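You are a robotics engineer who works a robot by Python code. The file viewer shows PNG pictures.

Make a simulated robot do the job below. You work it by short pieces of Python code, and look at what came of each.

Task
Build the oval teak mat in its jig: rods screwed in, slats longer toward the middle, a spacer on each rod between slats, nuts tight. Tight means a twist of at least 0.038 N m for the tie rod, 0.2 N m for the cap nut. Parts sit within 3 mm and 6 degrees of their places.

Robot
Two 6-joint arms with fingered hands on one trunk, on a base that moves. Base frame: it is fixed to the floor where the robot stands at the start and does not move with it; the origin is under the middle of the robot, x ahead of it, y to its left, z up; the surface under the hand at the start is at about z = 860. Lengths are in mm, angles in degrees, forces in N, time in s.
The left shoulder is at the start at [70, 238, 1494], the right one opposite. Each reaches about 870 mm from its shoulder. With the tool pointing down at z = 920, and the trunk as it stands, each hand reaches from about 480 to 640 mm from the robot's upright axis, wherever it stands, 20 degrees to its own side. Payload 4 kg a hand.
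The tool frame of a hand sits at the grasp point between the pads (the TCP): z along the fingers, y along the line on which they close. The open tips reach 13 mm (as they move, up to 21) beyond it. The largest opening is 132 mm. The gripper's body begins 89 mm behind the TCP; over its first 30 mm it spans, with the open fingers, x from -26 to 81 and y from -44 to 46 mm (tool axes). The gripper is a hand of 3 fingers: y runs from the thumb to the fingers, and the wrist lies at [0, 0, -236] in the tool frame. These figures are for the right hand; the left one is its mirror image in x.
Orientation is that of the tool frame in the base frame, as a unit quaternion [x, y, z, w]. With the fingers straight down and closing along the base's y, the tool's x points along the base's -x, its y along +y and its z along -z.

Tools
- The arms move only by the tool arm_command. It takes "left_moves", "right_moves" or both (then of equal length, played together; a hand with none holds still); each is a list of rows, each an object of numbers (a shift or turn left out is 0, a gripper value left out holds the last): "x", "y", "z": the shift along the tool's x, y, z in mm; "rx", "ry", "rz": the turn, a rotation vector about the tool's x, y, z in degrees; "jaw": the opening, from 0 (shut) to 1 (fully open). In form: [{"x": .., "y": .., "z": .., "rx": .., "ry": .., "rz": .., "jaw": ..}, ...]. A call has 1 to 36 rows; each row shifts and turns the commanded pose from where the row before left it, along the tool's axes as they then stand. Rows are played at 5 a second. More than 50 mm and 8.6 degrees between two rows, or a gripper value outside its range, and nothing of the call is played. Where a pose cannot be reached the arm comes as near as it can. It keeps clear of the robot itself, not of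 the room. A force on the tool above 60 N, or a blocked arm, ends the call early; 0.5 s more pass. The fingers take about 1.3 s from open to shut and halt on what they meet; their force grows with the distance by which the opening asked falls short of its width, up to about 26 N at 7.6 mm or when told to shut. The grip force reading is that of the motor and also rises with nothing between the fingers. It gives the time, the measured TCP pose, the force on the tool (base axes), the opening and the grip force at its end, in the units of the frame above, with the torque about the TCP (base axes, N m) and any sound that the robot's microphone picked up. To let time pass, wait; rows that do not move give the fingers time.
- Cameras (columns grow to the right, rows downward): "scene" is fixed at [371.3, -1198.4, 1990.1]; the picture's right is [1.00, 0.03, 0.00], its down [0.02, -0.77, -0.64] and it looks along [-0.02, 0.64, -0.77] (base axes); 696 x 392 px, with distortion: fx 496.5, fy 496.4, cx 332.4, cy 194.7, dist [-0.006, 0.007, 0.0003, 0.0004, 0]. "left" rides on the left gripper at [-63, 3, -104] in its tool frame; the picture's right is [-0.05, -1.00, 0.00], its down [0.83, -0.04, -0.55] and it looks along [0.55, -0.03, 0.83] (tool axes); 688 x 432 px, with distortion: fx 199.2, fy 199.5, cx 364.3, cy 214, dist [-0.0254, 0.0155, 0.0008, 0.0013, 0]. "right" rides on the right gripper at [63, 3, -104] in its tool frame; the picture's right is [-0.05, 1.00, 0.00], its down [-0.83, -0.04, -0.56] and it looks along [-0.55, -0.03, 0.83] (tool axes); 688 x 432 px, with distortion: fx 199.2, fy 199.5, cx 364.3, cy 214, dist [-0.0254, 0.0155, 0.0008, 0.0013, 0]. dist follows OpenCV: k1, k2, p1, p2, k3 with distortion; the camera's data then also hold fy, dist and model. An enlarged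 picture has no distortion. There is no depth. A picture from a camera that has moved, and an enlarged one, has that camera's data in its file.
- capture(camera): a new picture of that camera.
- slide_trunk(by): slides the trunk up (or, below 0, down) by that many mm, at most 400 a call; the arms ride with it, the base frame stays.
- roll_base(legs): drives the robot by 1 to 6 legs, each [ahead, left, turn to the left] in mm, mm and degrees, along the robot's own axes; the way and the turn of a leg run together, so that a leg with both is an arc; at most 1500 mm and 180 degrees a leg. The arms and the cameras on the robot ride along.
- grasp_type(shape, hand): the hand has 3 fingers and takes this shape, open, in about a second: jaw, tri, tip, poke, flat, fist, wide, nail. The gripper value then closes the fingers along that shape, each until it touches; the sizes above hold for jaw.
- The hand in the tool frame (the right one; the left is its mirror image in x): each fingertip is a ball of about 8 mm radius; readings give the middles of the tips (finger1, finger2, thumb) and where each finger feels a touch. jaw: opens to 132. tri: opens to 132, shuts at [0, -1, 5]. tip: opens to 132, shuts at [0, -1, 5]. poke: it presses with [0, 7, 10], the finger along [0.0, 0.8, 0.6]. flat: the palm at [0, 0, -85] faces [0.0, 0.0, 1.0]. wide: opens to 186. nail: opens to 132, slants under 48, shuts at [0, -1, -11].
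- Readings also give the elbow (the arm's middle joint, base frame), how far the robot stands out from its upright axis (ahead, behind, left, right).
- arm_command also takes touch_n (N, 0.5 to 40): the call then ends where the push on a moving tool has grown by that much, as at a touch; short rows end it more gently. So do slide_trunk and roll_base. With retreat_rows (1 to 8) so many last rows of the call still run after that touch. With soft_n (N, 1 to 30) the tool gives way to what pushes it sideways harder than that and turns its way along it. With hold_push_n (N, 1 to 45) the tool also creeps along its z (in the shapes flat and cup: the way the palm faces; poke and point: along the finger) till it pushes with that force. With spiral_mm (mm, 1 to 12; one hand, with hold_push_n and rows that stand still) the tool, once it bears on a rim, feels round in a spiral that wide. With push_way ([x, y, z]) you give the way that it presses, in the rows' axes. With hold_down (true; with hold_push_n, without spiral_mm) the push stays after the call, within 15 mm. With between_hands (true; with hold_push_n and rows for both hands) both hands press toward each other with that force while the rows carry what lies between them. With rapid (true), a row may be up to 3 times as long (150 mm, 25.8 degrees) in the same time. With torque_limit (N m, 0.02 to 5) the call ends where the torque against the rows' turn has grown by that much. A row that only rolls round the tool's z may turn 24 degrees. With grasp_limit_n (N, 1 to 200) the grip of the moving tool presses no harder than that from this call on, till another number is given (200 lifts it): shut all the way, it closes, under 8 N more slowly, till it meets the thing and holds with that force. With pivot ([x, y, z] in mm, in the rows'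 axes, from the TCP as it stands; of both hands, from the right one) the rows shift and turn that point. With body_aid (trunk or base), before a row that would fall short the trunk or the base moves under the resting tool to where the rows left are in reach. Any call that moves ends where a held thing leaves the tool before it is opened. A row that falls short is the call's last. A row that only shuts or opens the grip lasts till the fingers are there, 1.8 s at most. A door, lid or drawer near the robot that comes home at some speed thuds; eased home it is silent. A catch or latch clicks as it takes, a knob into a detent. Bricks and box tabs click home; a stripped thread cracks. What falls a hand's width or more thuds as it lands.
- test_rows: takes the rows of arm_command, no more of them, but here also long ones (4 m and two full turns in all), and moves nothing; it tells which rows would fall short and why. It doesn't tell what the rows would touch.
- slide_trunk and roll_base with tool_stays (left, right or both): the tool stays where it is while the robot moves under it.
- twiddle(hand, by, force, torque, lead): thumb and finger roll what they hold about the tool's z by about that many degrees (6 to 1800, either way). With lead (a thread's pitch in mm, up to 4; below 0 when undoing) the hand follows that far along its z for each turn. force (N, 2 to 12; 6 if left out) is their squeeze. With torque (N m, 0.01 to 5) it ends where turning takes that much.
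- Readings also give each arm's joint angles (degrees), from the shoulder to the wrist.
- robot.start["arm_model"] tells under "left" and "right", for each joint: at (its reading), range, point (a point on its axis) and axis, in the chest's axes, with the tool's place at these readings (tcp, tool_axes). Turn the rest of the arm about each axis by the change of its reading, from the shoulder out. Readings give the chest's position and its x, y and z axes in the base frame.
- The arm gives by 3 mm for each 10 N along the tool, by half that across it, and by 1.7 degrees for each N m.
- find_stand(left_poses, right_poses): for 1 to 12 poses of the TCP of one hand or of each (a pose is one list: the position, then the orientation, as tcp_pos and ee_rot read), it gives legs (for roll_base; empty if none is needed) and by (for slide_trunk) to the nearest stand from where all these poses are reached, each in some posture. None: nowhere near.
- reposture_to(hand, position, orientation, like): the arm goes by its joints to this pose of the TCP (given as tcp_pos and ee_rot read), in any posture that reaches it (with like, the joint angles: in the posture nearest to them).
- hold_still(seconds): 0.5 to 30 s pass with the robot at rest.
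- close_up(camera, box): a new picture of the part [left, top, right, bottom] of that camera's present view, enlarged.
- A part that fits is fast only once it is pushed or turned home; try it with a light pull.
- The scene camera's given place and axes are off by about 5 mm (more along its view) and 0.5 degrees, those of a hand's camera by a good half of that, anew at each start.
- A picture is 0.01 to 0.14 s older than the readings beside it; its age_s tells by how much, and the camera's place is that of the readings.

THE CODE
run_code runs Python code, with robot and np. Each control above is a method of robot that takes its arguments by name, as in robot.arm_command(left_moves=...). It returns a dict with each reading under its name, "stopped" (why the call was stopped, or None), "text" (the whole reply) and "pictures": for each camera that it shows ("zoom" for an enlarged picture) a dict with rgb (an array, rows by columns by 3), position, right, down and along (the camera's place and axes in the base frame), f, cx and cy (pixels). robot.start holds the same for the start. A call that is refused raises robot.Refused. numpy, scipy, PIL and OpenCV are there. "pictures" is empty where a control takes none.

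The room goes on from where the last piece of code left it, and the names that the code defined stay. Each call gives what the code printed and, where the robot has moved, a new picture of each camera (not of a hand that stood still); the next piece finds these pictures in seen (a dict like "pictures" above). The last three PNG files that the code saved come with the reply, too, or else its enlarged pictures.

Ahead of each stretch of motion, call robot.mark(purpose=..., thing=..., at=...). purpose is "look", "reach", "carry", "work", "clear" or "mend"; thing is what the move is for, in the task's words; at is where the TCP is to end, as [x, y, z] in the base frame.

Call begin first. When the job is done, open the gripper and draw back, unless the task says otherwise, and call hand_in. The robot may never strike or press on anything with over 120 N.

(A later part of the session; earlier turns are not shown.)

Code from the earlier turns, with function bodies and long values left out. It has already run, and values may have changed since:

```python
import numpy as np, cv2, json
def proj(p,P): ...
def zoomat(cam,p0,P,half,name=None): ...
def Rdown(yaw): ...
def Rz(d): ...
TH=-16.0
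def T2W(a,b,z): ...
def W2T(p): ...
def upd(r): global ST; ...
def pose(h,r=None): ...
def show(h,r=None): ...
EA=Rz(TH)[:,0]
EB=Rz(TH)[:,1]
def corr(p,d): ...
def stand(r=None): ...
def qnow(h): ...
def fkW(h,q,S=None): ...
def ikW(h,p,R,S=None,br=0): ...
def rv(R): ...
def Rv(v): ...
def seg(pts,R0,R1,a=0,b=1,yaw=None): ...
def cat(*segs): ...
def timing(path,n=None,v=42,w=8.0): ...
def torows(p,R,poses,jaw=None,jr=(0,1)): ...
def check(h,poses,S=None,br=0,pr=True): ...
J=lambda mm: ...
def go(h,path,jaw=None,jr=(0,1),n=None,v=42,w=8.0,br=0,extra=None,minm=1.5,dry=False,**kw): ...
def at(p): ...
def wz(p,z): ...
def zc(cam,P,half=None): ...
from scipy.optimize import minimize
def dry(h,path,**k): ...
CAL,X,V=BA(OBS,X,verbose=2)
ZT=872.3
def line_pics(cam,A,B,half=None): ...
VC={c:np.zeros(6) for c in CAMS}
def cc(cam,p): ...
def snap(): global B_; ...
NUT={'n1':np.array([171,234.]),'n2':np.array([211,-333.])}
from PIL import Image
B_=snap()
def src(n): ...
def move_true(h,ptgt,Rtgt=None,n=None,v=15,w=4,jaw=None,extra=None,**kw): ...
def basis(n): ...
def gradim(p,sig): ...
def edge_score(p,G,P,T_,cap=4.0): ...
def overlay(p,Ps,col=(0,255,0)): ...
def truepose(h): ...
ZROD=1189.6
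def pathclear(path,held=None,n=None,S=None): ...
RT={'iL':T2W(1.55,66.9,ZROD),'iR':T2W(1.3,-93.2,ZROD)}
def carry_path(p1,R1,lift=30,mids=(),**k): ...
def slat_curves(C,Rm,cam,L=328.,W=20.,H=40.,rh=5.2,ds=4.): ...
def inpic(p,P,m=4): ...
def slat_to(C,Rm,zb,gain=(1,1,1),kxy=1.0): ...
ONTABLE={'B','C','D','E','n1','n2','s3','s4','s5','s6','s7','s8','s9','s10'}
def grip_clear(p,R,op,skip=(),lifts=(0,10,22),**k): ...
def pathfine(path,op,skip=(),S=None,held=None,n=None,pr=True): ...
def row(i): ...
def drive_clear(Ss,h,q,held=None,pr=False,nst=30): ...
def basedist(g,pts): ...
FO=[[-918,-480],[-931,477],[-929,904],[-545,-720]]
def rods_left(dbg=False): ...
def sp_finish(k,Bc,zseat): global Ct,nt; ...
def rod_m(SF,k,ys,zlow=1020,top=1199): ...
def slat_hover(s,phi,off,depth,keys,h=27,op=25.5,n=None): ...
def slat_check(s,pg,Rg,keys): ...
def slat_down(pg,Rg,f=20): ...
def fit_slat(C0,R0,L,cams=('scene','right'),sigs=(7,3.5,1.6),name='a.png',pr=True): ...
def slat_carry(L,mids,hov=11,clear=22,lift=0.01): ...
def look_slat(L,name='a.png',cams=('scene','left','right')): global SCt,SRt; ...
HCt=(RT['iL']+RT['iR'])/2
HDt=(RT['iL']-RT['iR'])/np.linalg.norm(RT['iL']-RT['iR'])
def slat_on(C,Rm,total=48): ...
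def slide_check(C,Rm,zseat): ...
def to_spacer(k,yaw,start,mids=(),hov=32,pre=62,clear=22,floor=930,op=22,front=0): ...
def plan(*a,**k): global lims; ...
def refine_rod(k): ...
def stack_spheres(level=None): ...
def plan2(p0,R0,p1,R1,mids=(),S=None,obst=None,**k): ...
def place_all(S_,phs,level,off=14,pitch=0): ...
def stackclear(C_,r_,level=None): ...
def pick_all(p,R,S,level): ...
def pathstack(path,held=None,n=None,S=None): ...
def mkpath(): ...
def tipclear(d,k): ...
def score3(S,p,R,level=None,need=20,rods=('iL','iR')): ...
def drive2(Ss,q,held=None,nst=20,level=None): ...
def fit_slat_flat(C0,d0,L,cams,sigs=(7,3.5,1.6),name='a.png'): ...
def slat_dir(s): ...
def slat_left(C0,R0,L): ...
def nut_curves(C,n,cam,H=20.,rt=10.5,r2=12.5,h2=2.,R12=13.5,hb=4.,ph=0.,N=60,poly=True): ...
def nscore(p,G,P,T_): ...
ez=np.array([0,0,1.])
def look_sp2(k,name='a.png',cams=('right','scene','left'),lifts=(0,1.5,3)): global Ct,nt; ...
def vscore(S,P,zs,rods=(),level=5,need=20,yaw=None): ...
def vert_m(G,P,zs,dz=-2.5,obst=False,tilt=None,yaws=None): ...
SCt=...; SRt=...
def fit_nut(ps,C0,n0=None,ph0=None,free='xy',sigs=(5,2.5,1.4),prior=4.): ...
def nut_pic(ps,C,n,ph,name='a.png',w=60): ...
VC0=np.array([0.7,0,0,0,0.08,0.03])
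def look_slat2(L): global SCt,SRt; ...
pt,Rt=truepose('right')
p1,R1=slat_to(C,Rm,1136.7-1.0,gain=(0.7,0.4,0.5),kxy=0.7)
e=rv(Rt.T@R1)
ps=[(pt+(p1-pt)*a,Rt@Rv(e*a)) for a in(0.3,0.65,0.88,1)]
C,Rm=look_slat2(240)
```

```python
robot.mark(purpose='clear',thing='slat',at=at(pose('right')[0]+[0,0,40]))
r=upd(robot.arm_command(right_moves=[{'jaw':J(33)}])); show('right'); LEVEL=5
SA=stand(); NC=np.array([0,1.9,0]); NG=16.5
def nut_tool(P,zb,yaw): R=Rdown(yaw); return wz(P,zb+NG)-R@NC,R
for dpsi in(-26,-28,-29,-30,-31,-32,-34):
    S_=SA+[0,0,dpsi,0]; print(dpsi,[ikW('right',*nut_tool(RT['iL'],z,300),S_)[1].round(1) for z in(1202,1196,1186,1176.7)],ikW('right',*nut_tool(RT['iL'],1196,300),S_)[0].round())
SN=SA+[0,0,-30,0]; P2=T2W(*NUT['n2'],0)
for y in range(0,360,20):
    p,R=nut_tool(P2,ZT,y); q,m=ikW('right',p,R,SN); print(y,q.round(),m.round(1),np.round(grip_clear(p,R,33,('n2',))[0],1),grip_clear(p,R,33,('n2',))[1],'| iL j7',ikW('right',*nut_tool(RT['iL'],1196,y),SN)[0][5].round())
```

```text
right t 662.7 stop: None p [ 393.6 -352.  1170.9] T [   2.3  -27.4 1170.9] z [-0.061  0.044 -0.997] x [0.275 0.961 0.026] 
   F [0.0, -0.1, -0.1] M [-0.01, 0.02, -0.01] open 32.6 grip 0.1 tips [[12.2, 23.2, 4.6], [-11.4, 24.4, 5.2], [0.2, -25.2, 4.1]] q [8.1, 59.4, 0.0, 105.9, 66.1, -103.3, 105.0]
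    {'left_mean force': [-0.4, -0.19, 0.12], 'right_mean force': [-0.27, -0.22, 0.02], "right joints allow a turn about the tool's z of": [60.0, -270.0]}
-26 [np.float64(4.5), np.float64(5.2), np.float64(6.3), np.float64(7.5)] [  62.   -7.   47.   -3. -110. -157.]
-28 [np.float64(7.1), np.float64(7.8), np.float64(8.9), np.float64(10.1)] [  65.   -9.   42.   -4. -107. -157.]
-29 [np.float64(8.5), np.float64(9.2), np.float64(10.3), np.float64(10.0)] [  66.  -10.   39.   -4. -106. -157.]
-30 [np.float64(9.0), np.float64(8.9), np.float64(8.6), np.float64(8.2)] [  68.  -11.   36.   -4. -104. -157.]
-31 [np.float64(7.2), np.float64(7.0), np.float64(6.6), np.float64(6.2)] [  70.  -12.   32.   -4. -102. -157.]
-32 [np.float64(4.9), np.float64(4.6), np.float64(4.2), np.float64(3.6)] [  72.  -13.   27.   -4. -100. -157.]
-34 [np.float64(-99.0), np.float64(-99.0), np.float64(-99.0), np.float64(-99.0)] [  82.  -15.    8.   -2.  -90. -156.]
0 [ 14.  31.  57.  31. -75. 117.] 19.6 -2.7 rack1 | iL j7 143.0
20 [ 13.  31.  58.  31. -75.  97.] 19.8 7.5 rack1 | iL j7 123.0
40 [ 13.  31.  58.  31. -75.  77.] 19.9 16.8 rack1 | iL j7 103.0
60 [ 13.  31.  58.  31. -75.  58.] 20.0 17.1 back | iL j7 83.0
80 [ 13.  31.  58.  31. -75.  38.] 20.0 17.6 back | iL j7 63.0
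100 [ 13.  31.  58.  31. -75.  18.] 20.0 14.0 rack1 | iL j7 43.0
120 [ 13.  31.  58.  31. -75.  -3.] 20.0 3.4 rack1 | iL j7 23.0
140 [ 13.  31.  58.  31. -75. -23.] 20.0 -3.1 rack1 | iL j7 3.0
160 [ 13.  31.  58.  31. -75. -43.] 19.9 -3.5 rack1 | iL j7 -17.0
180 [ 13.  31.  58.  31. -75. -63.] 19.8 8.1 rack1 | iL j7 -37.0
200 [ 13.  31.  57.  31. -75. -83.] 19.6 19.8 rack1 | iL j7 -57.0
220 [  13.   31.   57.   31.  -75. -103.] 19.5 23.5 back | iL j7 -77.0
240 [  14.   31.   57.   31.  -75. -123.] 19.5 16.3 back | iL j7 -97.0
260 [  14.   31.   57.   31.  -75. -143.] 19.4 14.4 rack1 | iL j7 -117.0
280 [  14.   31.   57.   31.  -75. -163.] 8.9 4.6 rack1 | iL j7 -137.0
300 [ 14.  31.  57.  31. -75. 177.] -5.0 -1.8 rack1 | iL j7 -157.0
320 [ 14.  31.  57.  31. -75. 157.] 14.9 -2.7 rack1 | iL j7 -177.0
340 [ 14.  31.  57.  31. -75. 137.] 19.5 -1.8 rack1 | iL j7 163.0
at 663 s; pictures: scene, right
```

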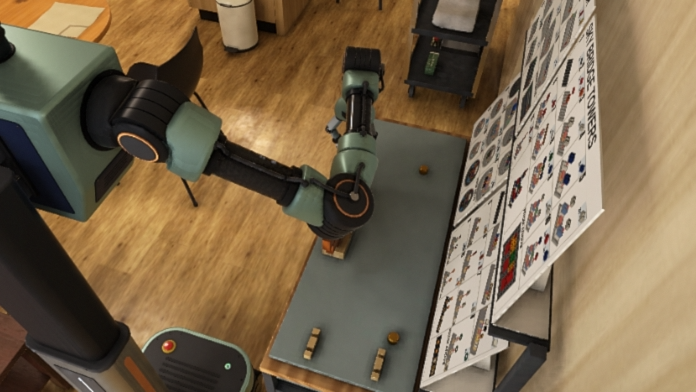

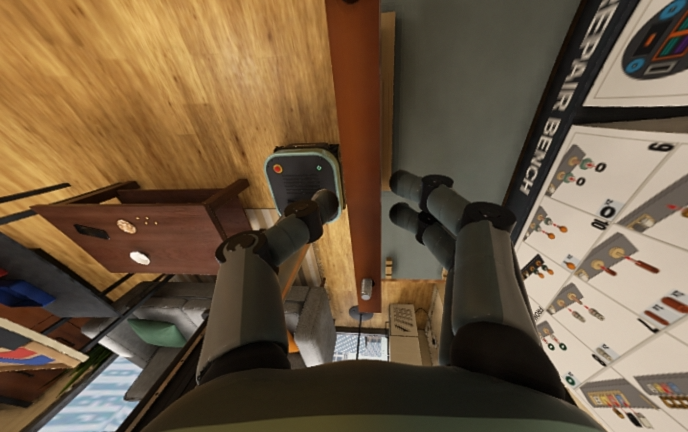

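```python
SN=SA+[0,0,-29,0]; p0,R0=pose('right'); Ph=p0+[0,0,44]+EA*6; qh,mh=ikW('right',Ph,R0); print(qh.round(),mh,drive2([SA,SN],qh),drive_clear([SA,SN],'right',qh).round(),drive_clear([SA,SN],'left',qnow('left')).round(),basedist(np.r_[W2T(np.r_[SN[:2],0])[:2],SN[2]-TH],FO).round())
pe,Re=fkW('right',qh,SN); print(W2T(pe))
pgN,RgN=nut_tool(P2,ZT,212)
path=cat(plan2(pe,Re,pgN+[0,0,70],RgN,[],S=SN,clear=35,floor=935),seg([pgN+[0,0,70],pgN+[0,0,36]],RgN,RgN)); ps=pathclear(path,S=SN); pathstack(path,S=SN); pathfine(path,33,('n2',),S=SN)
q,m=check('right',ps,SN); print(q[:,5].round())
```

```text
[  12.   64.  106.   72. -106.  106.] 8.850862092633086 [33. 24.] [ 33. 111.  24.  74.   1.] [394. 688. 389.  74.   1.] [ 177.  753. 1139.   40.]
[ 160.68150421 -302.57523218 1214.89091889]
   plan len 262 rot 167 floor 33.8 back 34 obst 155.0 zmax 1215 m 9.1 cost 20.9
right 24 rows; min margin 9.1 at 0 [  11.   64.  106.   72. -106.  103.] max joint step 9.1 end [  9.  35.  67.  36. -80. -90.]
rod clear [217. 219. 223. 228. 223. 215. 209. 205. 202. 202. 204. 207. 213. 220. 228. 237. 239. 239. 240. 242. 245. 247. 248. 248.]
tcp [[162, -303, 1210], [166, -305, 1189], [171, -307, 1165], [176, -310, 1141], [180, -312, 1117], [185, -314, 1093], [190, -317, 1069], [194, -319, 1045], [199, -322, 1021], [204, -324, 997], [208, -326, 973], [211, -328, 938]]
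stack clear [181. 178. 177. 177. 179. 182. 184. 179. 172. 165. 160. 156. 156. 157. 161. 162. 166. 169. 168. 168. 169. 172. 172. 173.]
shelf:116 shelf:114 shelf:113 shelf:113 shelf:114 shelf:115 shelf:113 shelf:112 shelf:111 shelf:111 shelf:111 back:113 back:110 back:108 back:107 back:104 back:102 back:100 back:97 back:94 back:92 back:90 back:84 back:76 back:68 back:60 back:52 back:44 back:37 back:33
right 24 rows; min margin 9.1 at 0 [  11.   64.  106.   72. -106.  103.] max joint step 9.1 end [  9.  35.  67.  36. -80. -90.]
[103.  96.  87.  78.  68.  59.  50.  41.  32.  23.  14.   5.  -4. -13. -23. -32. -41. -50. -59. -68. -77. -86. -89. -90.]
at 663 s; pictures: none, as the robot has not moved
```

```python
robot.mark(purpose='reach',thing='cap nut',at=at(pgN))
r=go('right',seg([p0,p0+[0,0,30],Ph],R0,R0),n=4); assert r['stopped'] is None and pose('right')[0][2]>Ph[2]-4
r=upd(robot.roll_base(legs=[[0,0,-29.0]])); S=stand(); print(r['stopped'],r.get('cut short'),W2T(np.r_[S[:2],0]).round(1),S[2]-TH,S[3]); show('right')
print([ikW('right',*nut_tool(RT['iL'],z,300))[1].round(1) for z in(1202,1196,1186,1176.7)],ikW('right',*nut_tool(RT['iL'],1196,300))[0].round())
pe,Re=pose('right')
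path=cat(plan2(pe,Re,pgN+[0,0,70],RgN,[],clear=35,floor=935),seg([pgN+[0,0,70],pgN+[0,0,36]],RgN,RgN)); pathfine(path,33,('n2',)); assert dry('right',path)
r=go('right',path,v=36,extra=[{}])
snap(); pt,Rt=truepose('right'); Cn0=wz(P2,ZT+19.15); ps=[zc('right',Cn0,45)]
Cn,nn_,phn,sc=fit_nut(ps,Cn0); print(W2T(Cn).round(2),phn,sc,W2T(pt).round(2)); nut_pic(ps,Cn,nn_,phn)
```

```text
right 4 rows; min margin 8.9 at 3 [  12.   64.  106.   72. -106.  106.] max joint step 2.1 end [  12.   64.  106.   72. -106.  106.]
right t 664.0 stop: None p [ 400.  -351.9 1214.3] T [   8.4  -25.6 1214.3] z [-0.061  0.044 -0.997] x [0.275 0.961 0.026] 
   F [0.2, -0.2, 0.1] M [-0.01, -0.01, 0.02] open 33.4 grip 0.1 tips [[12.2, 23.2, 4.6], [-11.4, 24.4, 5.2], [0.4, -25.8, 4.5]] q [12.6, 63.4, 0.0, 106.5, 71.4, -106.7, 106.6]
    {"right joints allow a turn about the tool's z of": [60.0, -270.0]}
   err [ 0.1  1.9 -0.6] [0. 0. 0.]
None None [-448.6 -462.2    0. ] 61.4 -4.400000000000091
right t 666.0 stop: None p [ 470.5 -657.4 1214. ] T [ 160.4 -299.8 1214. ] z [-0.033  0.069 -0.997] x [0.705 0.708 0.025] 
   F [0.0, -0.2, -0.5] M [0.01, 0.03, 0.01] open 33.4 grip 0.1 tips [[12.2, 23.2, 4.6], [-11.4, 24.4, 5.2], [0.4, -25.8, 4.5]] q [12.5, 63.4, 0.0, 106.4, 71.4, -106.6, 106.5]
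[np.float64(8.6), np.float64(9.3), np.float64(10.2), np.float64(9.8)] [  66.   -9.   39.   -4. -106. -157.]
   plan len 262 rot 167 floor 33.7 back 34 obst 154.0 zmax 1214 m 8.9 cost 20.9
shelf:117 shelf:115 shelf:113 shelf:113 shelf:115 shelf:115 shelf:114 shelf:112 shelf:111 shelf:111 shelf:111 back:113 back:110 back:108 back:107 back:104 back:102 back:100 back:97 back:94 back:92 back:90 back:84 back:76 back:68 back:60 back:52 back:44 back:37 back:33
every row is in reach
right 24 rows; min margin 8.9 at 0 [  11.   64.  106.   72. -105.  103.] max joint step 9.2 end [  9.  36.  67.  36. -80. -90.]
right t 671.1 stop: None p [ 511.9 -696.8  924.3] T [ 211.  -326.3  924.3] z [-0.001  0.002 -1.   ] x [-0.846 -0.534 -0.001] 
   F [-0.5, 0.4, 0.5] M [0.03, 0.0, 0.02] open 33.4 grip 0.0 tips [[12.2, 23.2, 4.6], [-11.4, 24.4, 5.2], [0.4, -25.8, 4.5]] q [8.8, 35.6, 0.0, 67.7, 35.7, -80.5, -90.0]
    {"right joints allow a turn about the tool's z of": [260.0, -80.0]}
   err [-0.1  1.3 -0.5] [0.1  0.06 0.27]
[ 209.34 -326.94  891.45] 2.7989778713382867 2.335346612874541 [ 211.84 -325.88  924.26]
at 671 s; pictures: scene, right, left, a.png
```

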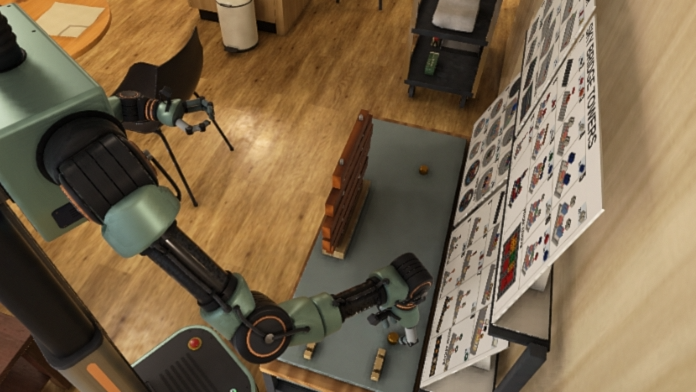

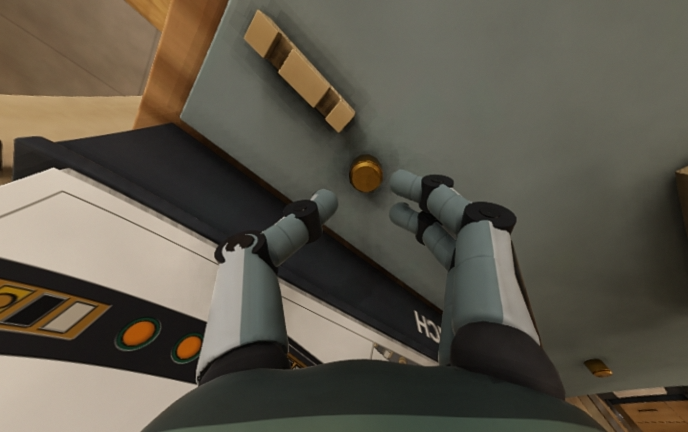

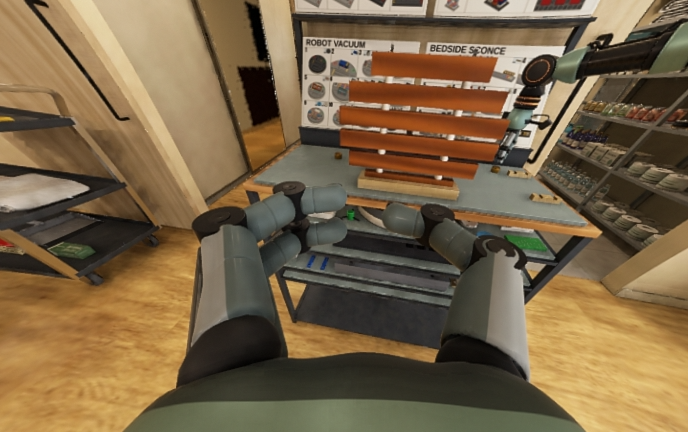

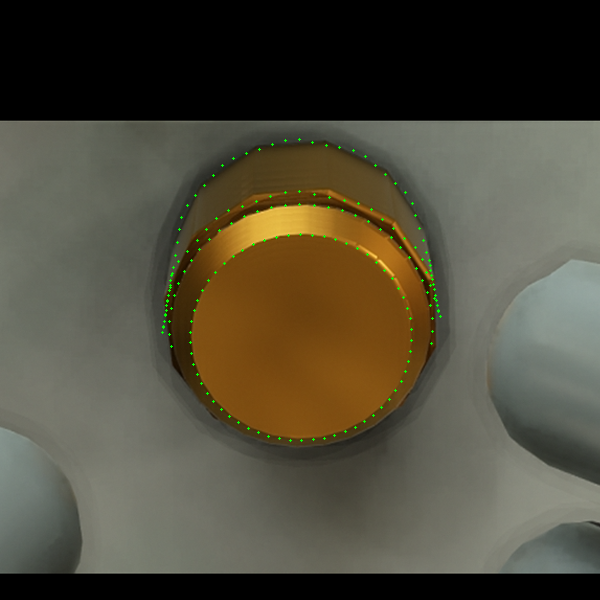

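```python
Cn,nn_,phn,sc=fit_nut(ps,Cn0,ph0=18.7); print(W2T(Cn).round(2),phn,sc)
def nut_down(Cn,yaw):
    pg,Rg=nut_tool(Cn,ZT,yaw); pt,Rt=truepose('right'); d=pg-pt
    ps=timing(seg([pt,pt+d*[1,1,0.3],pg],Rt,Rg),6); q,m=check('right',ps); assert m.min()>0.5
    r=upd(robot.arm_command(right_moves=torows(pt,Rt,ps)+[{},{}])); show('right')
def nut_look(C0,ph0=None,cams=('right',),free='xy',n0=None,name='a.png',snp=True):
    global NCt,Nnt
    if snp: snap()
    pt,Rt=truepose('right'); ps=[zc(c,C0-[0,0,8],45 if c=='right' else 22) for c in cams]
    Cn,nn_,phn,sc=fit_nut(ps,C0,n0,ph0,free); NCt=Rt.T@(Cn-pt); Nnt=Rt.T@nn_
    print('nut top',W2T(Cn).round(2),'axis',(Rz(-TH)@nn_).round(3),'ph %.1f sc %.2f'%(phn,sc),'in tool',NCt.round(2),Nnt.round(3))
    if name: nut_pic(ps,Cn,nn_,phn,name)
    return Cn,nn_,phn
nut_down(Cn,213)
Cn,nn_,phn=nut_look(Cn,18.7)
if np.linalg.norm(NCt[:2]-NC[:2])<2.5:
    r=upd(robot.arm_command(right_moves=[{'jaw':0.0},{},{}],grasp_limit_n=10)); show('right')
    Cn,nn_,phn=nut_look(Cn,phn,free='all')
```

```text
[ 209.34 -326.94  891.45] 32.83418399749263 2.33532441336082
right 6 rows; min margin 20.0 at 5 [ 11.  33.  58.  33. -75. -95.] max joint step 2.1 end [ 11.  33.  58.  33. -75. -95.]
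right t 672.7 stop: None p [ 510.7 -698.3  889.7] T [ 210.3 -328.1  889.7] z [ 0.006  0.002 -1.   ] x [-0.835 -0.55  -0.006] 
   F [-0.3, 0.8, -0.1] M [0.03, 0.0, 0.0] open 33.4 grip 0.1 tips [[12.2, 23.2, 4.6], [-11.4, 24.4, 5.2], [0.4, -25.8, 4.5]] q [10.9, 32.7, 0.0, 59.8, 33.1, -75.0, -94.4]
    {'left_mean force': [-0.03, -0.36, -0.31], 'right_mean force': [0.53, 0.48, 0.19], "right joints allow a turn about the tool's z of": [260.0, -70.0]}
nut top [ 209.01 -326.41  891.45] axis [0. 0. 1.] ph 18.9 sc 2.57 in tool [ 0.38  2.43 -1.56] [-0.003 -0.003 -1.   ]
right t 674.3 stop: None p [ 511.9 -697.9  890. ] T [ 211.3 -327.3  890. ] z [ 0.006  0.002 -1.   ] x [-0.836 -0.548 -0.006] 
   F [0.4, -0.5, 0.3] M [-0.02, -0.02, 0.0] open 20.0 grip 10.0 tips [[12.1, 18.1, 5.2], [-11.7, 17.5, 5.2], [0.3, -17.3, 3.6]] q [10.8, 32.7, 0.0, 59.7, 33.1, -74.9, -94.4]
    {'left_mean force': [-0.07, 0.15, -0.12], 'right_mean force': [-0.1, 0.02, -0.05], 'right_touch': [[9.0, 12.3, 5.5], [-9.8, 12.0, 4.7], [0.6, -11.4, 3.8]], "right joints allow a turn about the tool's z of": [260.0, -70.0]}
nut top [ 209.42 -326.91  890.34] axis [-0.025  0.006  1.   ] ph 23.9 sc 2.40 in tool [-0.28  2.09 -1.26] [ 0.01  0.02 -1.  ]
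at 674 s; pictures: scene, right, a.png
```

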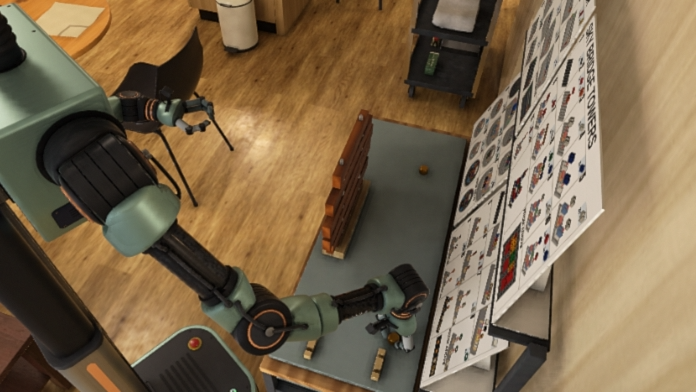

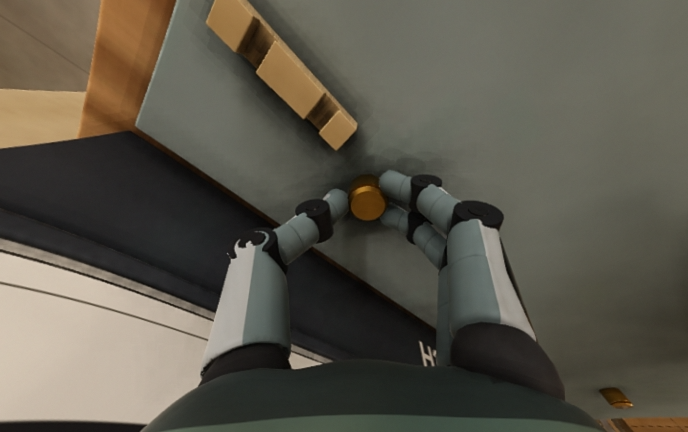

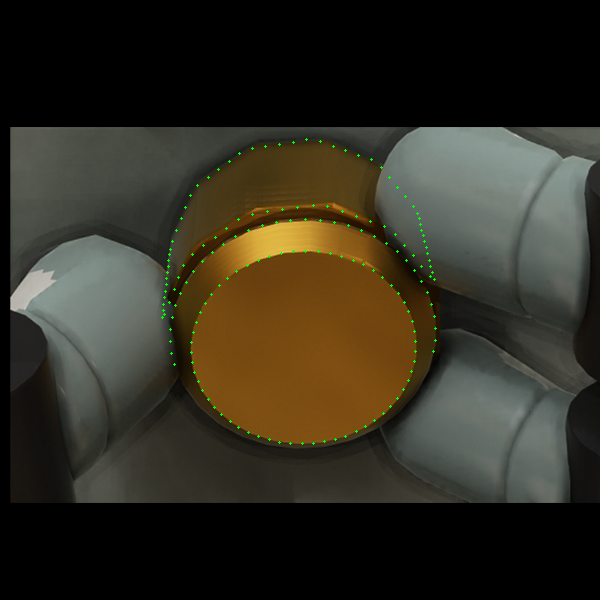

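```python
ONTABLE.discard('n2'); NCt=np.array([-0.2,2.1,-1.5]); Nnt=np.array([0,0,-1.]); HN=np.array([[0,2,8,17.]])
def nut_pose(P,zb,yaw):
    R=Rdown(yaw); Cb=NCt-19.15*Nnt; return wz(P,zb)-R@Cb,R
p1,R1=nut_pose(RT['iL'],ZROD+10,304); print(ikW('right',p1,R1))
path=carry_path(p1,R1,lift=30,mids=[T2W(170,-100,1150),T2W(120,0,1200)],held=HN,clear=30,ends=(0.08,0.85)); ps=pathclear(path,HN); pathstack(path,HN); pathfine(path,20,held=HN); dry('right',path)
q,m=check('right',ps); print(q.round())
print(robot.test_rows(right_moves=torows(*pose('right'),timing(path))+[{'z':20}]+[{'rz':22}]*14)['text'])
```

```text
(array([  66.85453083,   -9.26194668,   38.96593742,   -3.69402971, -106.18559667, -161.08731402]), np.float64(8.814403325978617))
   plan len 578 rot 94 floor 34.1 back 26 obst 35.5 zmax 1220 m 5.0 cost 13.8
   plan len 578 rot 94 floor 34.1 back 26 obst 35.5 zmax 1220 m 5.0 cost 13.8
   plan len 578 rot 94 floor 34.1 back 26 obst 35.5 zmax 1220 m 5.0 cost 13.8
right 17 rows; min margin 5.0 at 11 [  64.    6.   39.    4. -110. -151.] max joint step 7.6 end [  67.   -9.   39.   -4. -106. -161.]
rod clear [247. 239. 220. 199. 175. 150. 128. 109.  95.  86.  81.  84.  85.  61.  25.   4.  -2.]
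tcp [[211, -327, 906], [205, -296, 969], [190, -243, 1026], [174, -176, 1067], [158, -109, 1107], [136, -51, 1157], [98, -1, 1206], [37, 47, 1220], [3, 68, 1217]]
stack clear [175. 166. 153. 138. 123. 113. 104.  98.  89.  78.  71.  62.  55.  48.  26.  17.  16.]
rack1:23 rack1:25 back:37 back:44 back:51 back:58 back:66 back:73 back:80 back:87 back:93 back:99 stack:106 stack:102 stack:98 stack:93 stack:87 stack:81 stack:76 stack:73 stack:71 stack:67 stack:62 stack:55 stack:46 stack:38 stack:28 stack:19 stack:16 stack:16
every row is in reach
right 17 rows; min margin 5.0 at 11 [  64.    6.   39.    4. -110. -151.] max joint step 7.6 end [  67.   -9.   39.   -4. -106. -161.]
[[  10.   34.   63.   35.  -77.  -93.]
 [  10.   36.   68.   35.  -83.  -93.]
 [  14.   35.   70.   34.  -90.  -96.]
 [  18.   33.   71.   32.  -97. -100.]
 [  23.   31.   71.   30. -102. -106.]
 [  29.   27.   69.   27. -106. -112.]
 [  35.   23.   65.   23. -108. -119.]
 [  40.   20.   60.   19. -109. -126.]
 [  47.   16.   55.   16. -109. -132.]
 [  53.   13.   49.   11. -109. -139.]
 [  59.    9.   44.    7. -110. -145.]
 [  64.    6.   39.    4. -110. -151.]
 [  67.    2.   36.    0. -110. -155.]
 [  69.   -2.   36.   -2. -109. -158.]
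 [  68.   -6.   37.   -3. -108. -160.]
 [  67.   -8.   38.   -4. -107. -161.]
 [  67.   -9.   39.   -4. -106. -161.]]
every row is in reach
right fingertips at the last pose, as now bent (base frame): [[434.0, -280.0, 1192.0], [410.0, -279.0, 1192.0], [425.0, -244.0, 1193.0]]
at 674 s; pictures: scene
```

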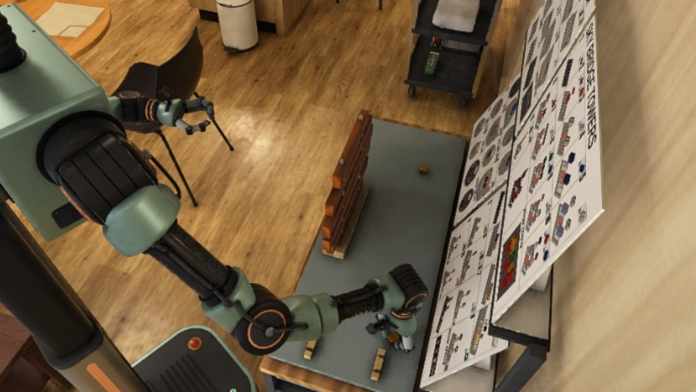

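```python
robot.mark(purpose='carry',thing='cap nut',at=at(nut_pose(RT['iL'],1184,304)[0]))
r=go('right',path,v=36,extra=[{}])
snap(); pt,Rt=truepose('right')
ims=[cv2.resize(zc(c,P_,h)['rgb'],(688,420)) for c,P_,h in(('right',RT['iL']+[0,0,5],50),('left',RT['iL']+[0,0,10],28),('scene',RT['iL']+[0,0,10],28))]
Image.fromarray(np.hstack(ims)).save('a.png'); print(src('rods_left'))
```

```text
right 19 rows; min margin 5.0 at 13 [  66.    4.   38.    2. -110. -153.] max joint step 6.8 end [  67.   -9.   39.   -4. -106. -161.]
right t 679.1 stop: None p [ 422.7 -261.2 1217.9] T [   5.2   67.9 1217.9] z [-0.004  0.005 -1.   ] x [ 0.551 -0.834 -0.006] 
   F [0.1, 0.2, -0.9] M [0.0, 0.02, 0.02] open 20.1 grip 10.1 tips [[12.0, 17.0, 4.8], [-12.4, 17.5, 5.4], [0.3, -17.3, 3.6]] q [66.6, -9.3, 0.0, 40.3, -3.4, -107.0, -160.8]
    {'right_touch': [[8.6, 12.6, 4.5], [-9.4, 11.2, 4.6], [0.1, -11.2, 3.8]], "right joints allow a turn about the tool's z of": [330.0, -10.0]}
   err [ 2.  -0.6  0.7] [ 0.18  0.31 -0.56]
code184: def rods_left(dbg=False):
    """turn the left camera's pose so that the two rods and the base slat fit"""
    VC['left']=np.zeros(6); ps=[zoomat('left',cc('left',B_['left']),P_,57) for P_ in(wz(HCt,1150),wz(HCt,1030),wz(HCt,930))]; c=cc('left',ps[0])['position']; P=[];T_=[]
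    for k in('iL','iR'):
        n=np.cross(RT[k]-c,[0,0,1.]); n/=np.linalg.norm(n); zs=np.arange(916.7+52*LEVEL+16,1170,3.)
        for s in(1,-1): P+=[wz(RT[k],z)+n*4*s for z in zs]; T_+=[[0,0,1.]]*len(zs)
    for x in np.arange(-115,116,4.):
        for z in(916.7,916.7+52*LEVEL-40,916.7+52*LEVEL): P.append(wz(HCt,z)+HDt*x-np.cross(HDt,[0,0,1.])*10); T_.append(HDt)
    P=np.array(P); T_=np.array(T_); z=np.zeros(3)
    for s in(3,1.3):
        GG=[gradim(p,s) for p in ps]; ks=[inpic(cc('left',p),P,10) for p in ps]
        f=lambda z:-sum(edge_score(corr(p,CAL['left']+np.r_[0,0,0,z*0.05]),G,P[k],T_[k]).sum() for p,G,k in zip(ps,GG,ks) if k.any())/sum(k.sum() for k in ks)
        o=minimize(f,z,method='Nelder-Mead',options=dict(xatol=.01,initial_simplex=z+np.vstack([np.zeros(3),0.4*s*np.eye(3)]))); z=o.x
    VC['left']=np.r_[0,0,0,z*0.05]; print('left cam turn',(z*0.05).round(3),'sc %.2f'%-o.fun)
at 679 s; pictures: scene, right
```

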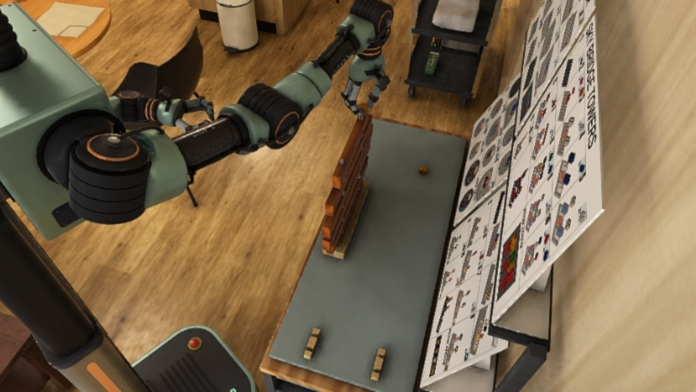

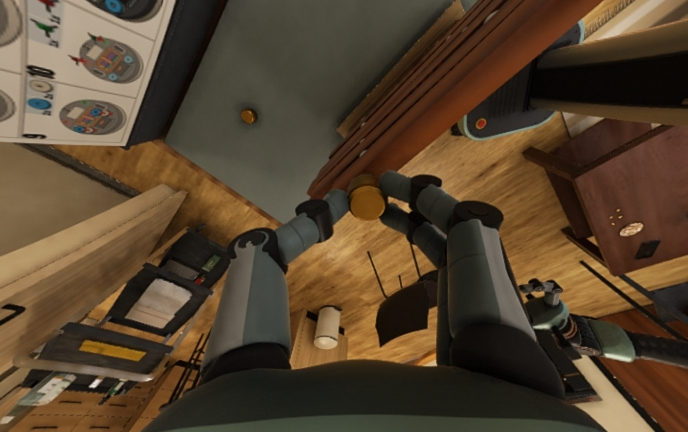

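```python
snap()
ims=[cv2.resize(zc(c,P_,h)['rgb'],(688,420)) for c,P_,h in(('right',RT['iL']+[0,0,5],50),('left',RT['iL']+[0,0,10],28),('scene',RT['iL']+[0,0,10],28))]
Image.fromarray(np.vstack([np.hstack(ims[:2]),np.hstack([ims[2],cv2.resize(zc('left',HCt-[0,0,60],120)['rgb'],(688,420))])])).save('a.png')
```

```text
at 679 s; pictures: a.png
```

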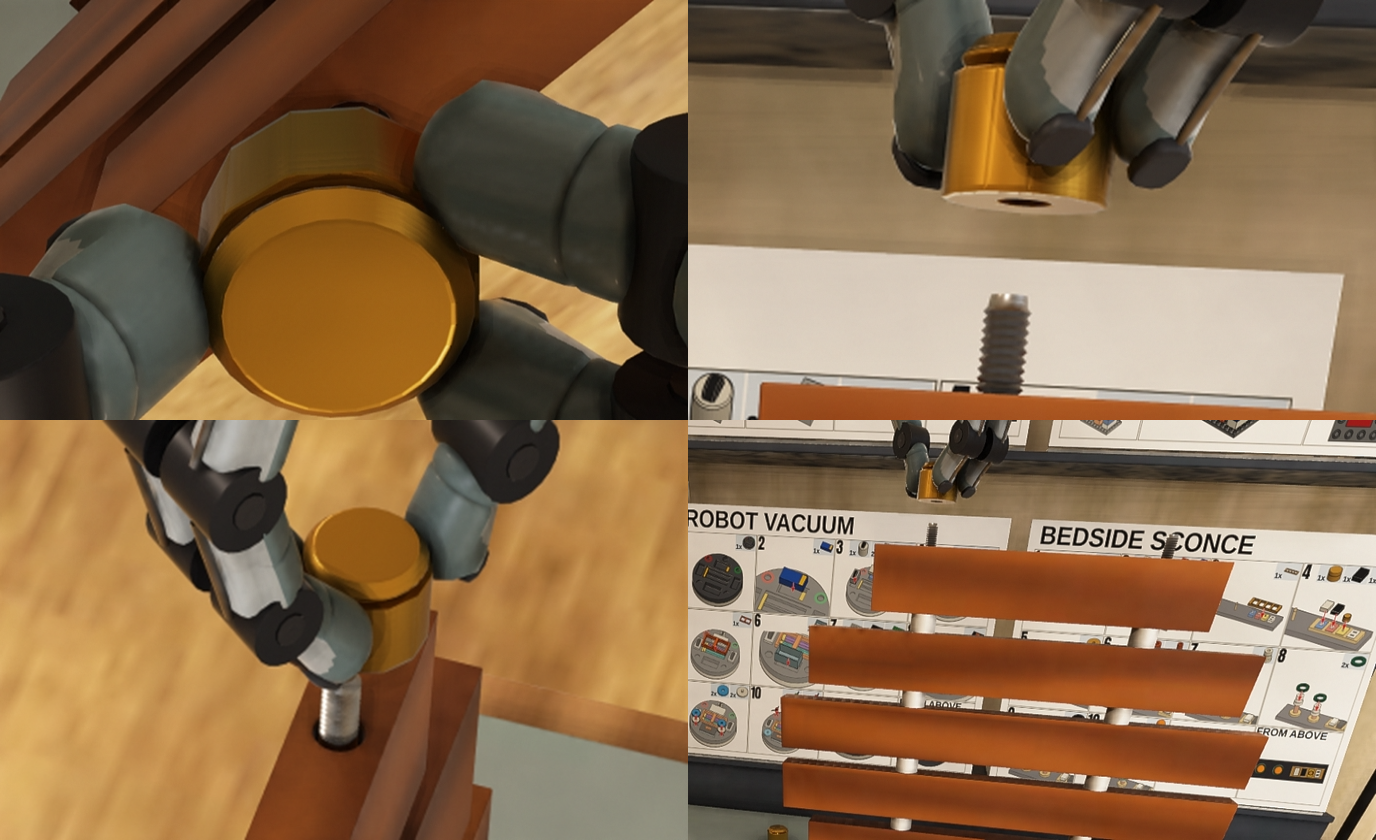

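```python
_nc=nut_curves
def nut_curves(C,n,cam,H=19.15,rt=10.5,r2=12.58,h2=2.1,R12=13.47,hb=3.6,ph=0.,N=60):
    P,T_=_nc(C,n,cam,H,rt,r2,h2,R12,hb,ph,N); n=n/np.linalg.norm(n)
    if (cam-(C-H*n))@n<0:
        e1=np.array([1.,0,0]); e1=e1-n*(e1@n); e1/=np.linalg.norm(e1); e2=np.cross(n,e1); th=np.linspace(0,2*np.pi,48,endpoint=False)
        U=np.cos(th)[:,None]*e1+np.sin(th)[:,None]*e2; Tn=-np.sin(th)[:,None]*e1+np.cos(th)[:,None]*e2; k=U@(cam-C)<0
        P=np.vstack([P,C-H*n+4.35*U,C-H*n+13.2*U[k]]); T_=np.vstack([T_,Tn,Tn[k]])
    return P,T_
def rod_curves(P0,cam,top=True,z0=2.2,z1=11.5):
    n=np.cross(P0-cam,ez); n/=np.linalg.norm(n); m=np.cross(ez,n); m*=np.sign(m@(cam-P0)); P=[];T_=[]
    for s in(1,-1):
        for d in np.arange(z0,z1,0.4): P.append(P0-ez*d+n*3.75*s); T_.append(ez)
    if top:
        sg=1 if cam[2]<P0[2] else -1
        for a in np.linspace(-1.2,1.2,20): P.append(P0+3*(np.cos(a)*m*sg+np.sin(a)*n)); T_.append(-np.sin(a)*m*sg+np.cos(a)*n)
    return np.array(P),np.array(T_)
def hole_curve(P0,r=5.2):
    th=np.linspace(0,2*np.pi,40,endpoint=False); U=np.c_[np.cos(th),np.sin(th),0*th]; return wz(P0,1176.7)+r*U,np.c_[-np.sin(th),np.cos(th),0*th]
def cam_to_rod(c,k,top=True,z0=2.2):
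    """turn camera c so that rod k's end falls where it is known to be"""
    p=zoomat(c,cc(c,B_[c]),RT[k],22); cam=cc(c,p)['position']; v0=VC[c].copy(); P,T_=rod_curves(RT[k],cam,top,z0); d=np.linalg.norm(cam-RT[k]); u=np.degrees(1/d)
    if c=='scene':
        Ph_,Th_=hole_curve(RT[k]); kk=(Ph_-RT[k])@(cam-RT[k])*0+((Ph_-wz(RT[k],1176.7))@(cam-RT[k]))>0; P=np.vstack([P,Ph_[kk]]); T_=np.vstack([T_,Th_[kk]])
    z=np.zeros(2); mk=lambda z:v0+np.r_[0,0,0,z*u,0]
    for s in(6,3,1.8):
        G=gradim(p,s); f=lambda z:-edge_score(corr(p,CAL[c]+mk(z)),G,P,T_).mean()+0.01*(z**2).sum()
        o=minimize(f,z,method='Nelder-Mead',options=dict(xatol=.01,initial_simplex=z+np.vstack([np.zeros(2),0.12*s*np.eye(2)]))); z=o.x
    VC[c]=mk(z); print(c,'vs rod (mm)',z.round(2),'sc %.2f'%-o.fun); return P
def nut_rel(k,ph0=None,cams=('left','scene'),top={'left':True,'scene':False},z0={'left':2.2,'scene':3.5},free='all',dz=0,name='a.png'):
    snap(); pt,Rt=truepose('right'); PR={c:cam_to_rod(c,k,top[c],z0[c]) for c in cams}
    C0=pt+Rt@NCt+[0,0,dz]; ps=[zc(c,C0-[0,0,16],26) for c in cams]
    Cn,nn_,phn,sc=fit_nut(ps,C0,Rt@Nnt,ph0,free,sigs=(8,4,2)); Bc=Cn-19.15*nn_
    print('nut bottom - rod top',(Rz(-TH)@(Bc-RT[k])).round(2),'axis',(Rz(-TH)@nn_).round(3),'ph %.1f sc %.2f'%(phn,sc),'| by arm',(Rz(-TH)@(pt+Rt@(NCt-19.15*Nnt)-RT[k])).round(2))
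    ims=[]
    for c,p in zip(cams,ps):
        uv,dz_=proj(p,(Cn+RT[k]-[0,0,12])/2); s=p['f']/dz_; kq=700/(62*s); M=np.array([[kq,0,350-kq*uv[0]],[0,kq,350-kq*uv[1]]]); im=cv2.warpAffine(p['rgb'],M,(700,700),flags=cv2.INTER_CUBIC)
        for u,v in proj(p,np.vstack([nut_curves(Cn,nn_,p['position'],ph=phn)[0],PR[c]]))[0]@M[:,:2].T+M[:,2]: cv2.circle(im,(int(round(u)),int(round(v))),1,(0,255,0),-1)
        ims.append(im)
    Image.fromarray(np.hstack(ims)).save(name); return Bc,nn_,phn
Bc,nn_,phn=nut_rel('iL')
```

```text
left vs rod (mm) [1.94 2.85] sc 3.04
scene vs rod (mm) [ 0.08 -0.28] sc 3.33
nut bottom - rod top [ 3.9  -0.73 12.94] axis [-0.035 -0.044  0.998] ph 6.3 sc 2.21 | by arm [ 1.63 -0.28 11.08]
at 679 s; pictures: a.png
```

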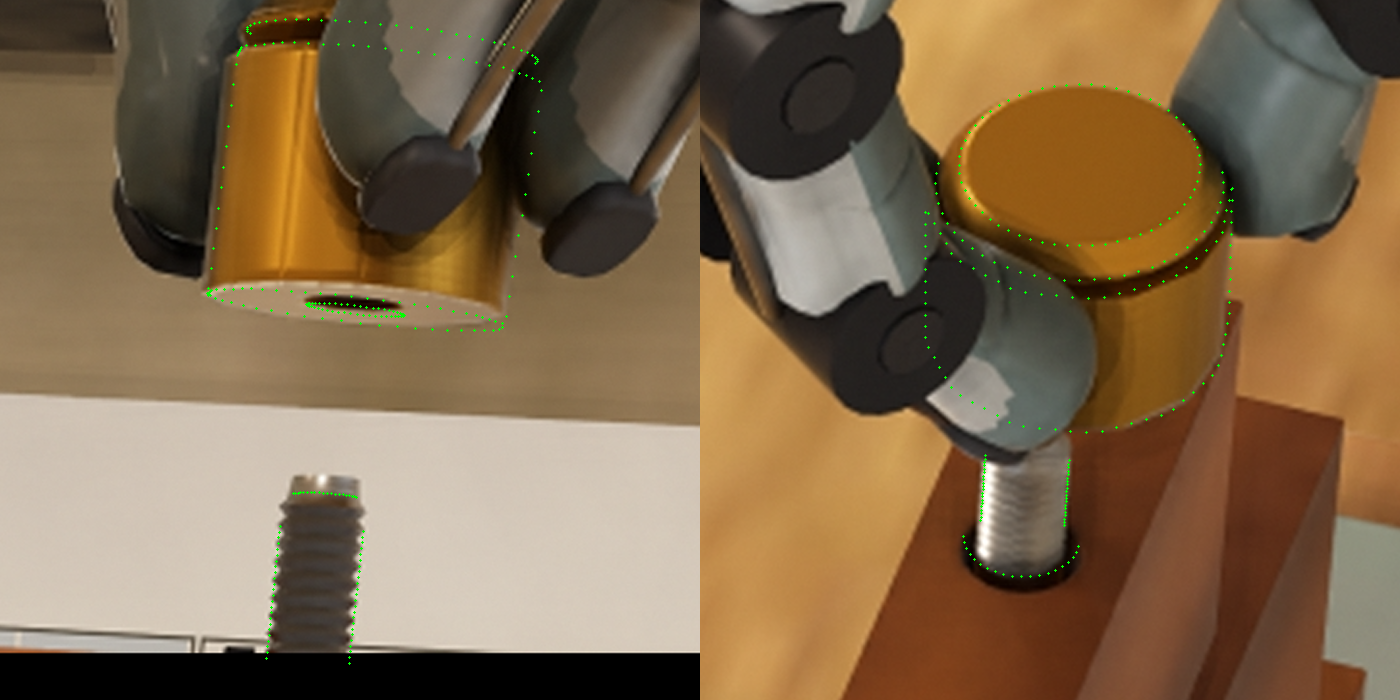

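```python
_rc=rod_curves
def rod_curves(P0,cam,top=True,z0=2.2,z1=10.5):
    P,T_=_rc(P0,cam,top,z0,z1)
    if top:
        n=np.cross(P0-cam,ez); n/=np.linalg.norm(n); Q=[P0-ez*d+n*3.05*s for s in(1,-1) for d in np.linspace(0.2,1.3,10)]
        P=np.vstack([P,P[-20:],Q]); T_=np.vstack([T_,T_[-20:],np.tile(ez,(20,1))])
    return P,T_
def cam_to_rod(c,k,top=True,z0=2.2):
    p=zoomat(c,cc(c,B_[c]),RT[k],22); cam=cc(c,p)['position']; v0=VC[c].copy(); P,T_=rod_curves(RT[k],cam,top,z0); d=np.linalg.norm(cam-RT[k]); u=np.degrees(1/d)
    msk=np.array([1 if top else 0,1]); mk=lambda z:v0+np.r_[0,0,0,z*u*msk,0]; GG={s:gradim(p,s) for s in(4,2.5,1.6)}; best=None
    for st in([(x,y) for x in(-2,-0.7,0.7,2) for y in(-2,0,2)] if top else[(0,0)]):
        z=np.array(st,float)
        for s in GG:
            f=lambda z:-edge_score(corr(p,CAL[c]+mk(z)),GG[s],P,T_).mean()+0.003*(z**2).sum()
            o=minimize(f,z,method='Nelder-Mead',options=dict(xatol=.01,initial_simplex=z+np.vstack([np.zeros(2),0.1*s*np.eye(2)]))); z=o.x
        if best is None or o.fun<best[0]: best=(o.fun,z)
    z=best[1]; VC[c]=mk(z); print(c,'vs rod (mm)',(z*msk).round(2),'sc %.2f'%-best[0]); return P
Bc,nn_,phn=nut_rel('iL',dz=0.5)
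```

```text
left vs rod (mm) [0.72 2.83] sc 3.04
scene vs rod (mm) [-0.   -0.24] sc 3.42
nut bottom - rod top [ 5.35 -1.07 13.53] axis [-0.089 -0.066  0.994] ph 4.0 sc 2.23 | by arm [ 1.63 -0.28 11.08]
at 679 s; pictures: a.png
```

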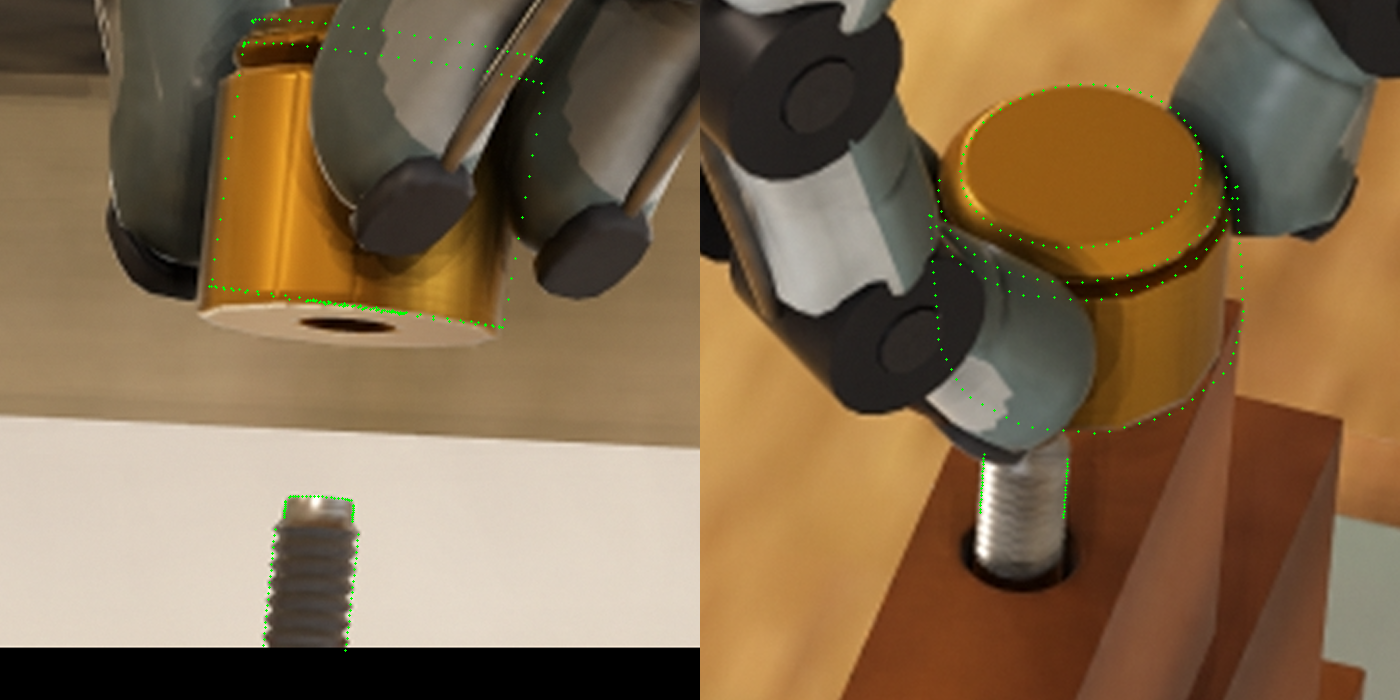

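```python
def nut_rel(k,ph0=None,cams=('left','scene'),top={'left':True,'scene':False},z0={'left':2.2,'scene':3.5},off=np.zeros(3),name='a.png',tilt=True,starts=((0,0,0),(2,0,0),(-2,0,0),(0,0,1.3),(0,0,-1.3),(1.5,0,1.3))):
    snap(); pt,Rt=truepose('right'); PR={c:cam_to_rod(c,k,top[c],z0[c]) for c in cams}
    C0=pt+Rt@NCt+off; ps=[zc(c,C0-[0,0,16],26) for c in cams]
    o=max((fit_nut(ps,C0+Rz(TH)@np.array(s_,float),Rt@Nnt,ph0,'xyz',sigs=(4,2)) for s_ in starts),key=lambda a:a[3]); Cn,nn_,phn,sc=o
    print('upright fit',(Rz(-TH)@(Cn-19.15*nn_-RT[k])).round(2),'sc %.2f'%sc)
    if tilt: Cn,nn_,phn,sc=fit_nut(ps,Cn,nn_,phn,'all',sigs=(2.5,1.6))
    Bc=Cn-19.15*nn_
    print('nut bottom - rod top',(Rz(-TH)@(Bc-RT[k])).round(2),'axis',(Rz(-TH)@nn_).round(3),'ph %.1f sc %.2f'%(phn,sc),'| by arm',(Rz(-TH)@(pt+Rt@(NCt-19.15*Nnt)-RT[k])).round(2))
    ims=[]
    for c,p in zip(cams,ps):
        uv,dz_=proj(p,(Cn+RT[k]-[0,0,12])/2); s=p['f']/dz_; kq=700/(62*s); M=np.array([[kq,0,350-kq*uv[0]],[0,kq,350-kq*uv[1]]]); im=cv2.warpAffine(p['rgb'],M,(700,700),flags=cv2.INTER_CUBIC)
        for u,v in proj(p,np.vstack([nut_curves(Cn,nn_,p['position'],ph=phn)[0],PR[c]]))[0]@M[:,:2].T+M[:,2]: cv2.circle(im,(int(round(u)),int(round(v))),1,(0,255,0),-1)
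        ims.append(im)
    Image.fromarray(np.hstack(ims)).save(name); return Bc,nn_,phn
Bc,nn_,phn=nut_rel('iL',ph0=23.9+90.6-120+30)
```

```text
left vs rod (mm) [2.04 2.87] sc 2.86
scene vs rod (mm) [ 0.   -0.24] sc 3.42
upright fit [ 3.85 -1.34 13.39] sc 2.28
nut bottom - rod top [ 3.82 -0.98 13.4 ] axis [ 0.006 -0.018  1.   ] ph 30.9 sc 2.20 | by arm [ 1.63 -0.28 11.08]
at 679 s; pictures: a.png
```

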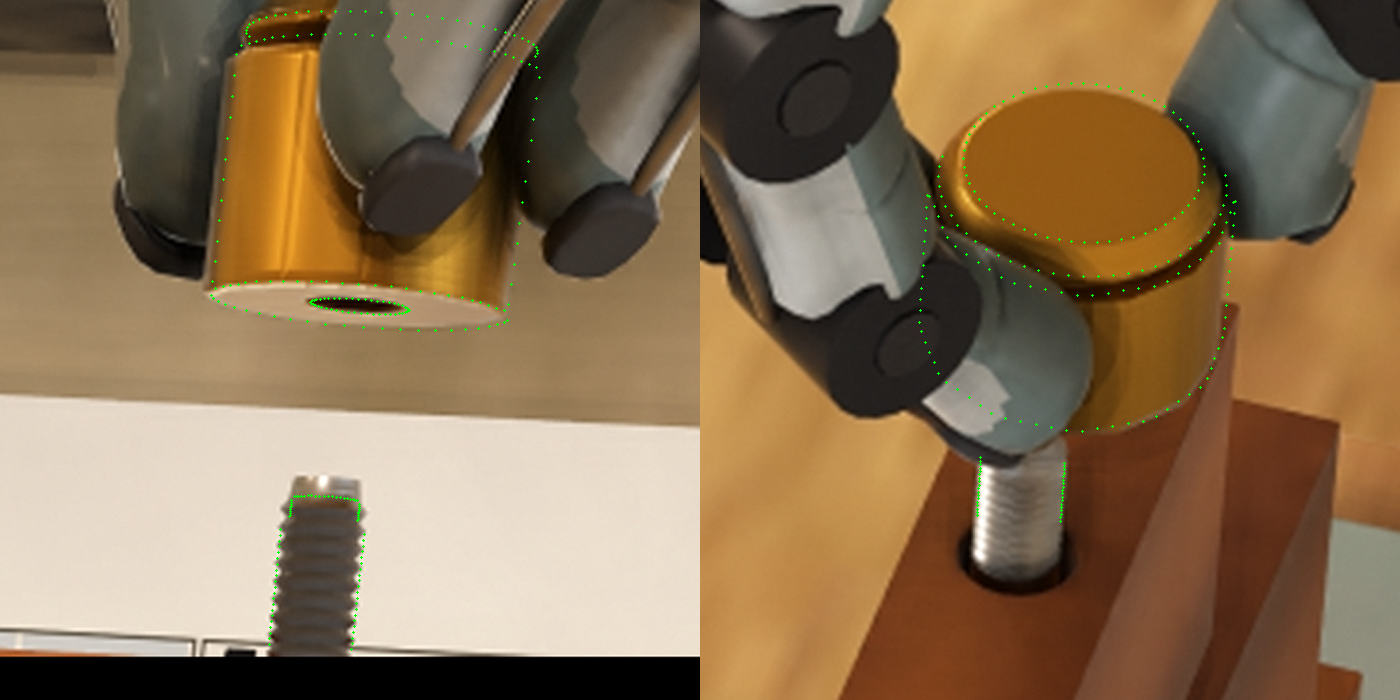

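```python
_ctr=cam_to_rod; VFIX={}
def fixcam(c,k,z):
    d=np.linalg.norm(cc(c,B_[c])['position']-RT[k]); VFIX[c]=np.r_[0,0,0,np.array(z)*np.degrees(1/d),0]
def cam_to_rod(c,k,top=True,z0=2.2):
    if c in VFIX: VC[c]=VFIX[c].copy(); return rod_curves(RT[k],cc(c,B_[c])['position'],top,z0)[0]
    return _ctr(c,k,top,z0)
fixcam('left','iL',(0.72,2.83)); fixcam('scene','iL',(0,-0.24))
Bc,nn_,phn=nut_rel('iL',off=Rz(TH)@np.array([2,-0.3,0.9]),starts=((0,0,0),(0,0,0.8),(0,0,-0.8)))
```

```text
upright fit [ 3.48 -0.57 12.06] sc 2.47
nut bottom - rod top [ 3.51 -0.49 12.09] axis [ 0.003 -0.009  1.   ] ph 22.2 sc 2.41 | by arm [ 1.63 -0.28 11.08]
at 679 s; pictures: a.png
```

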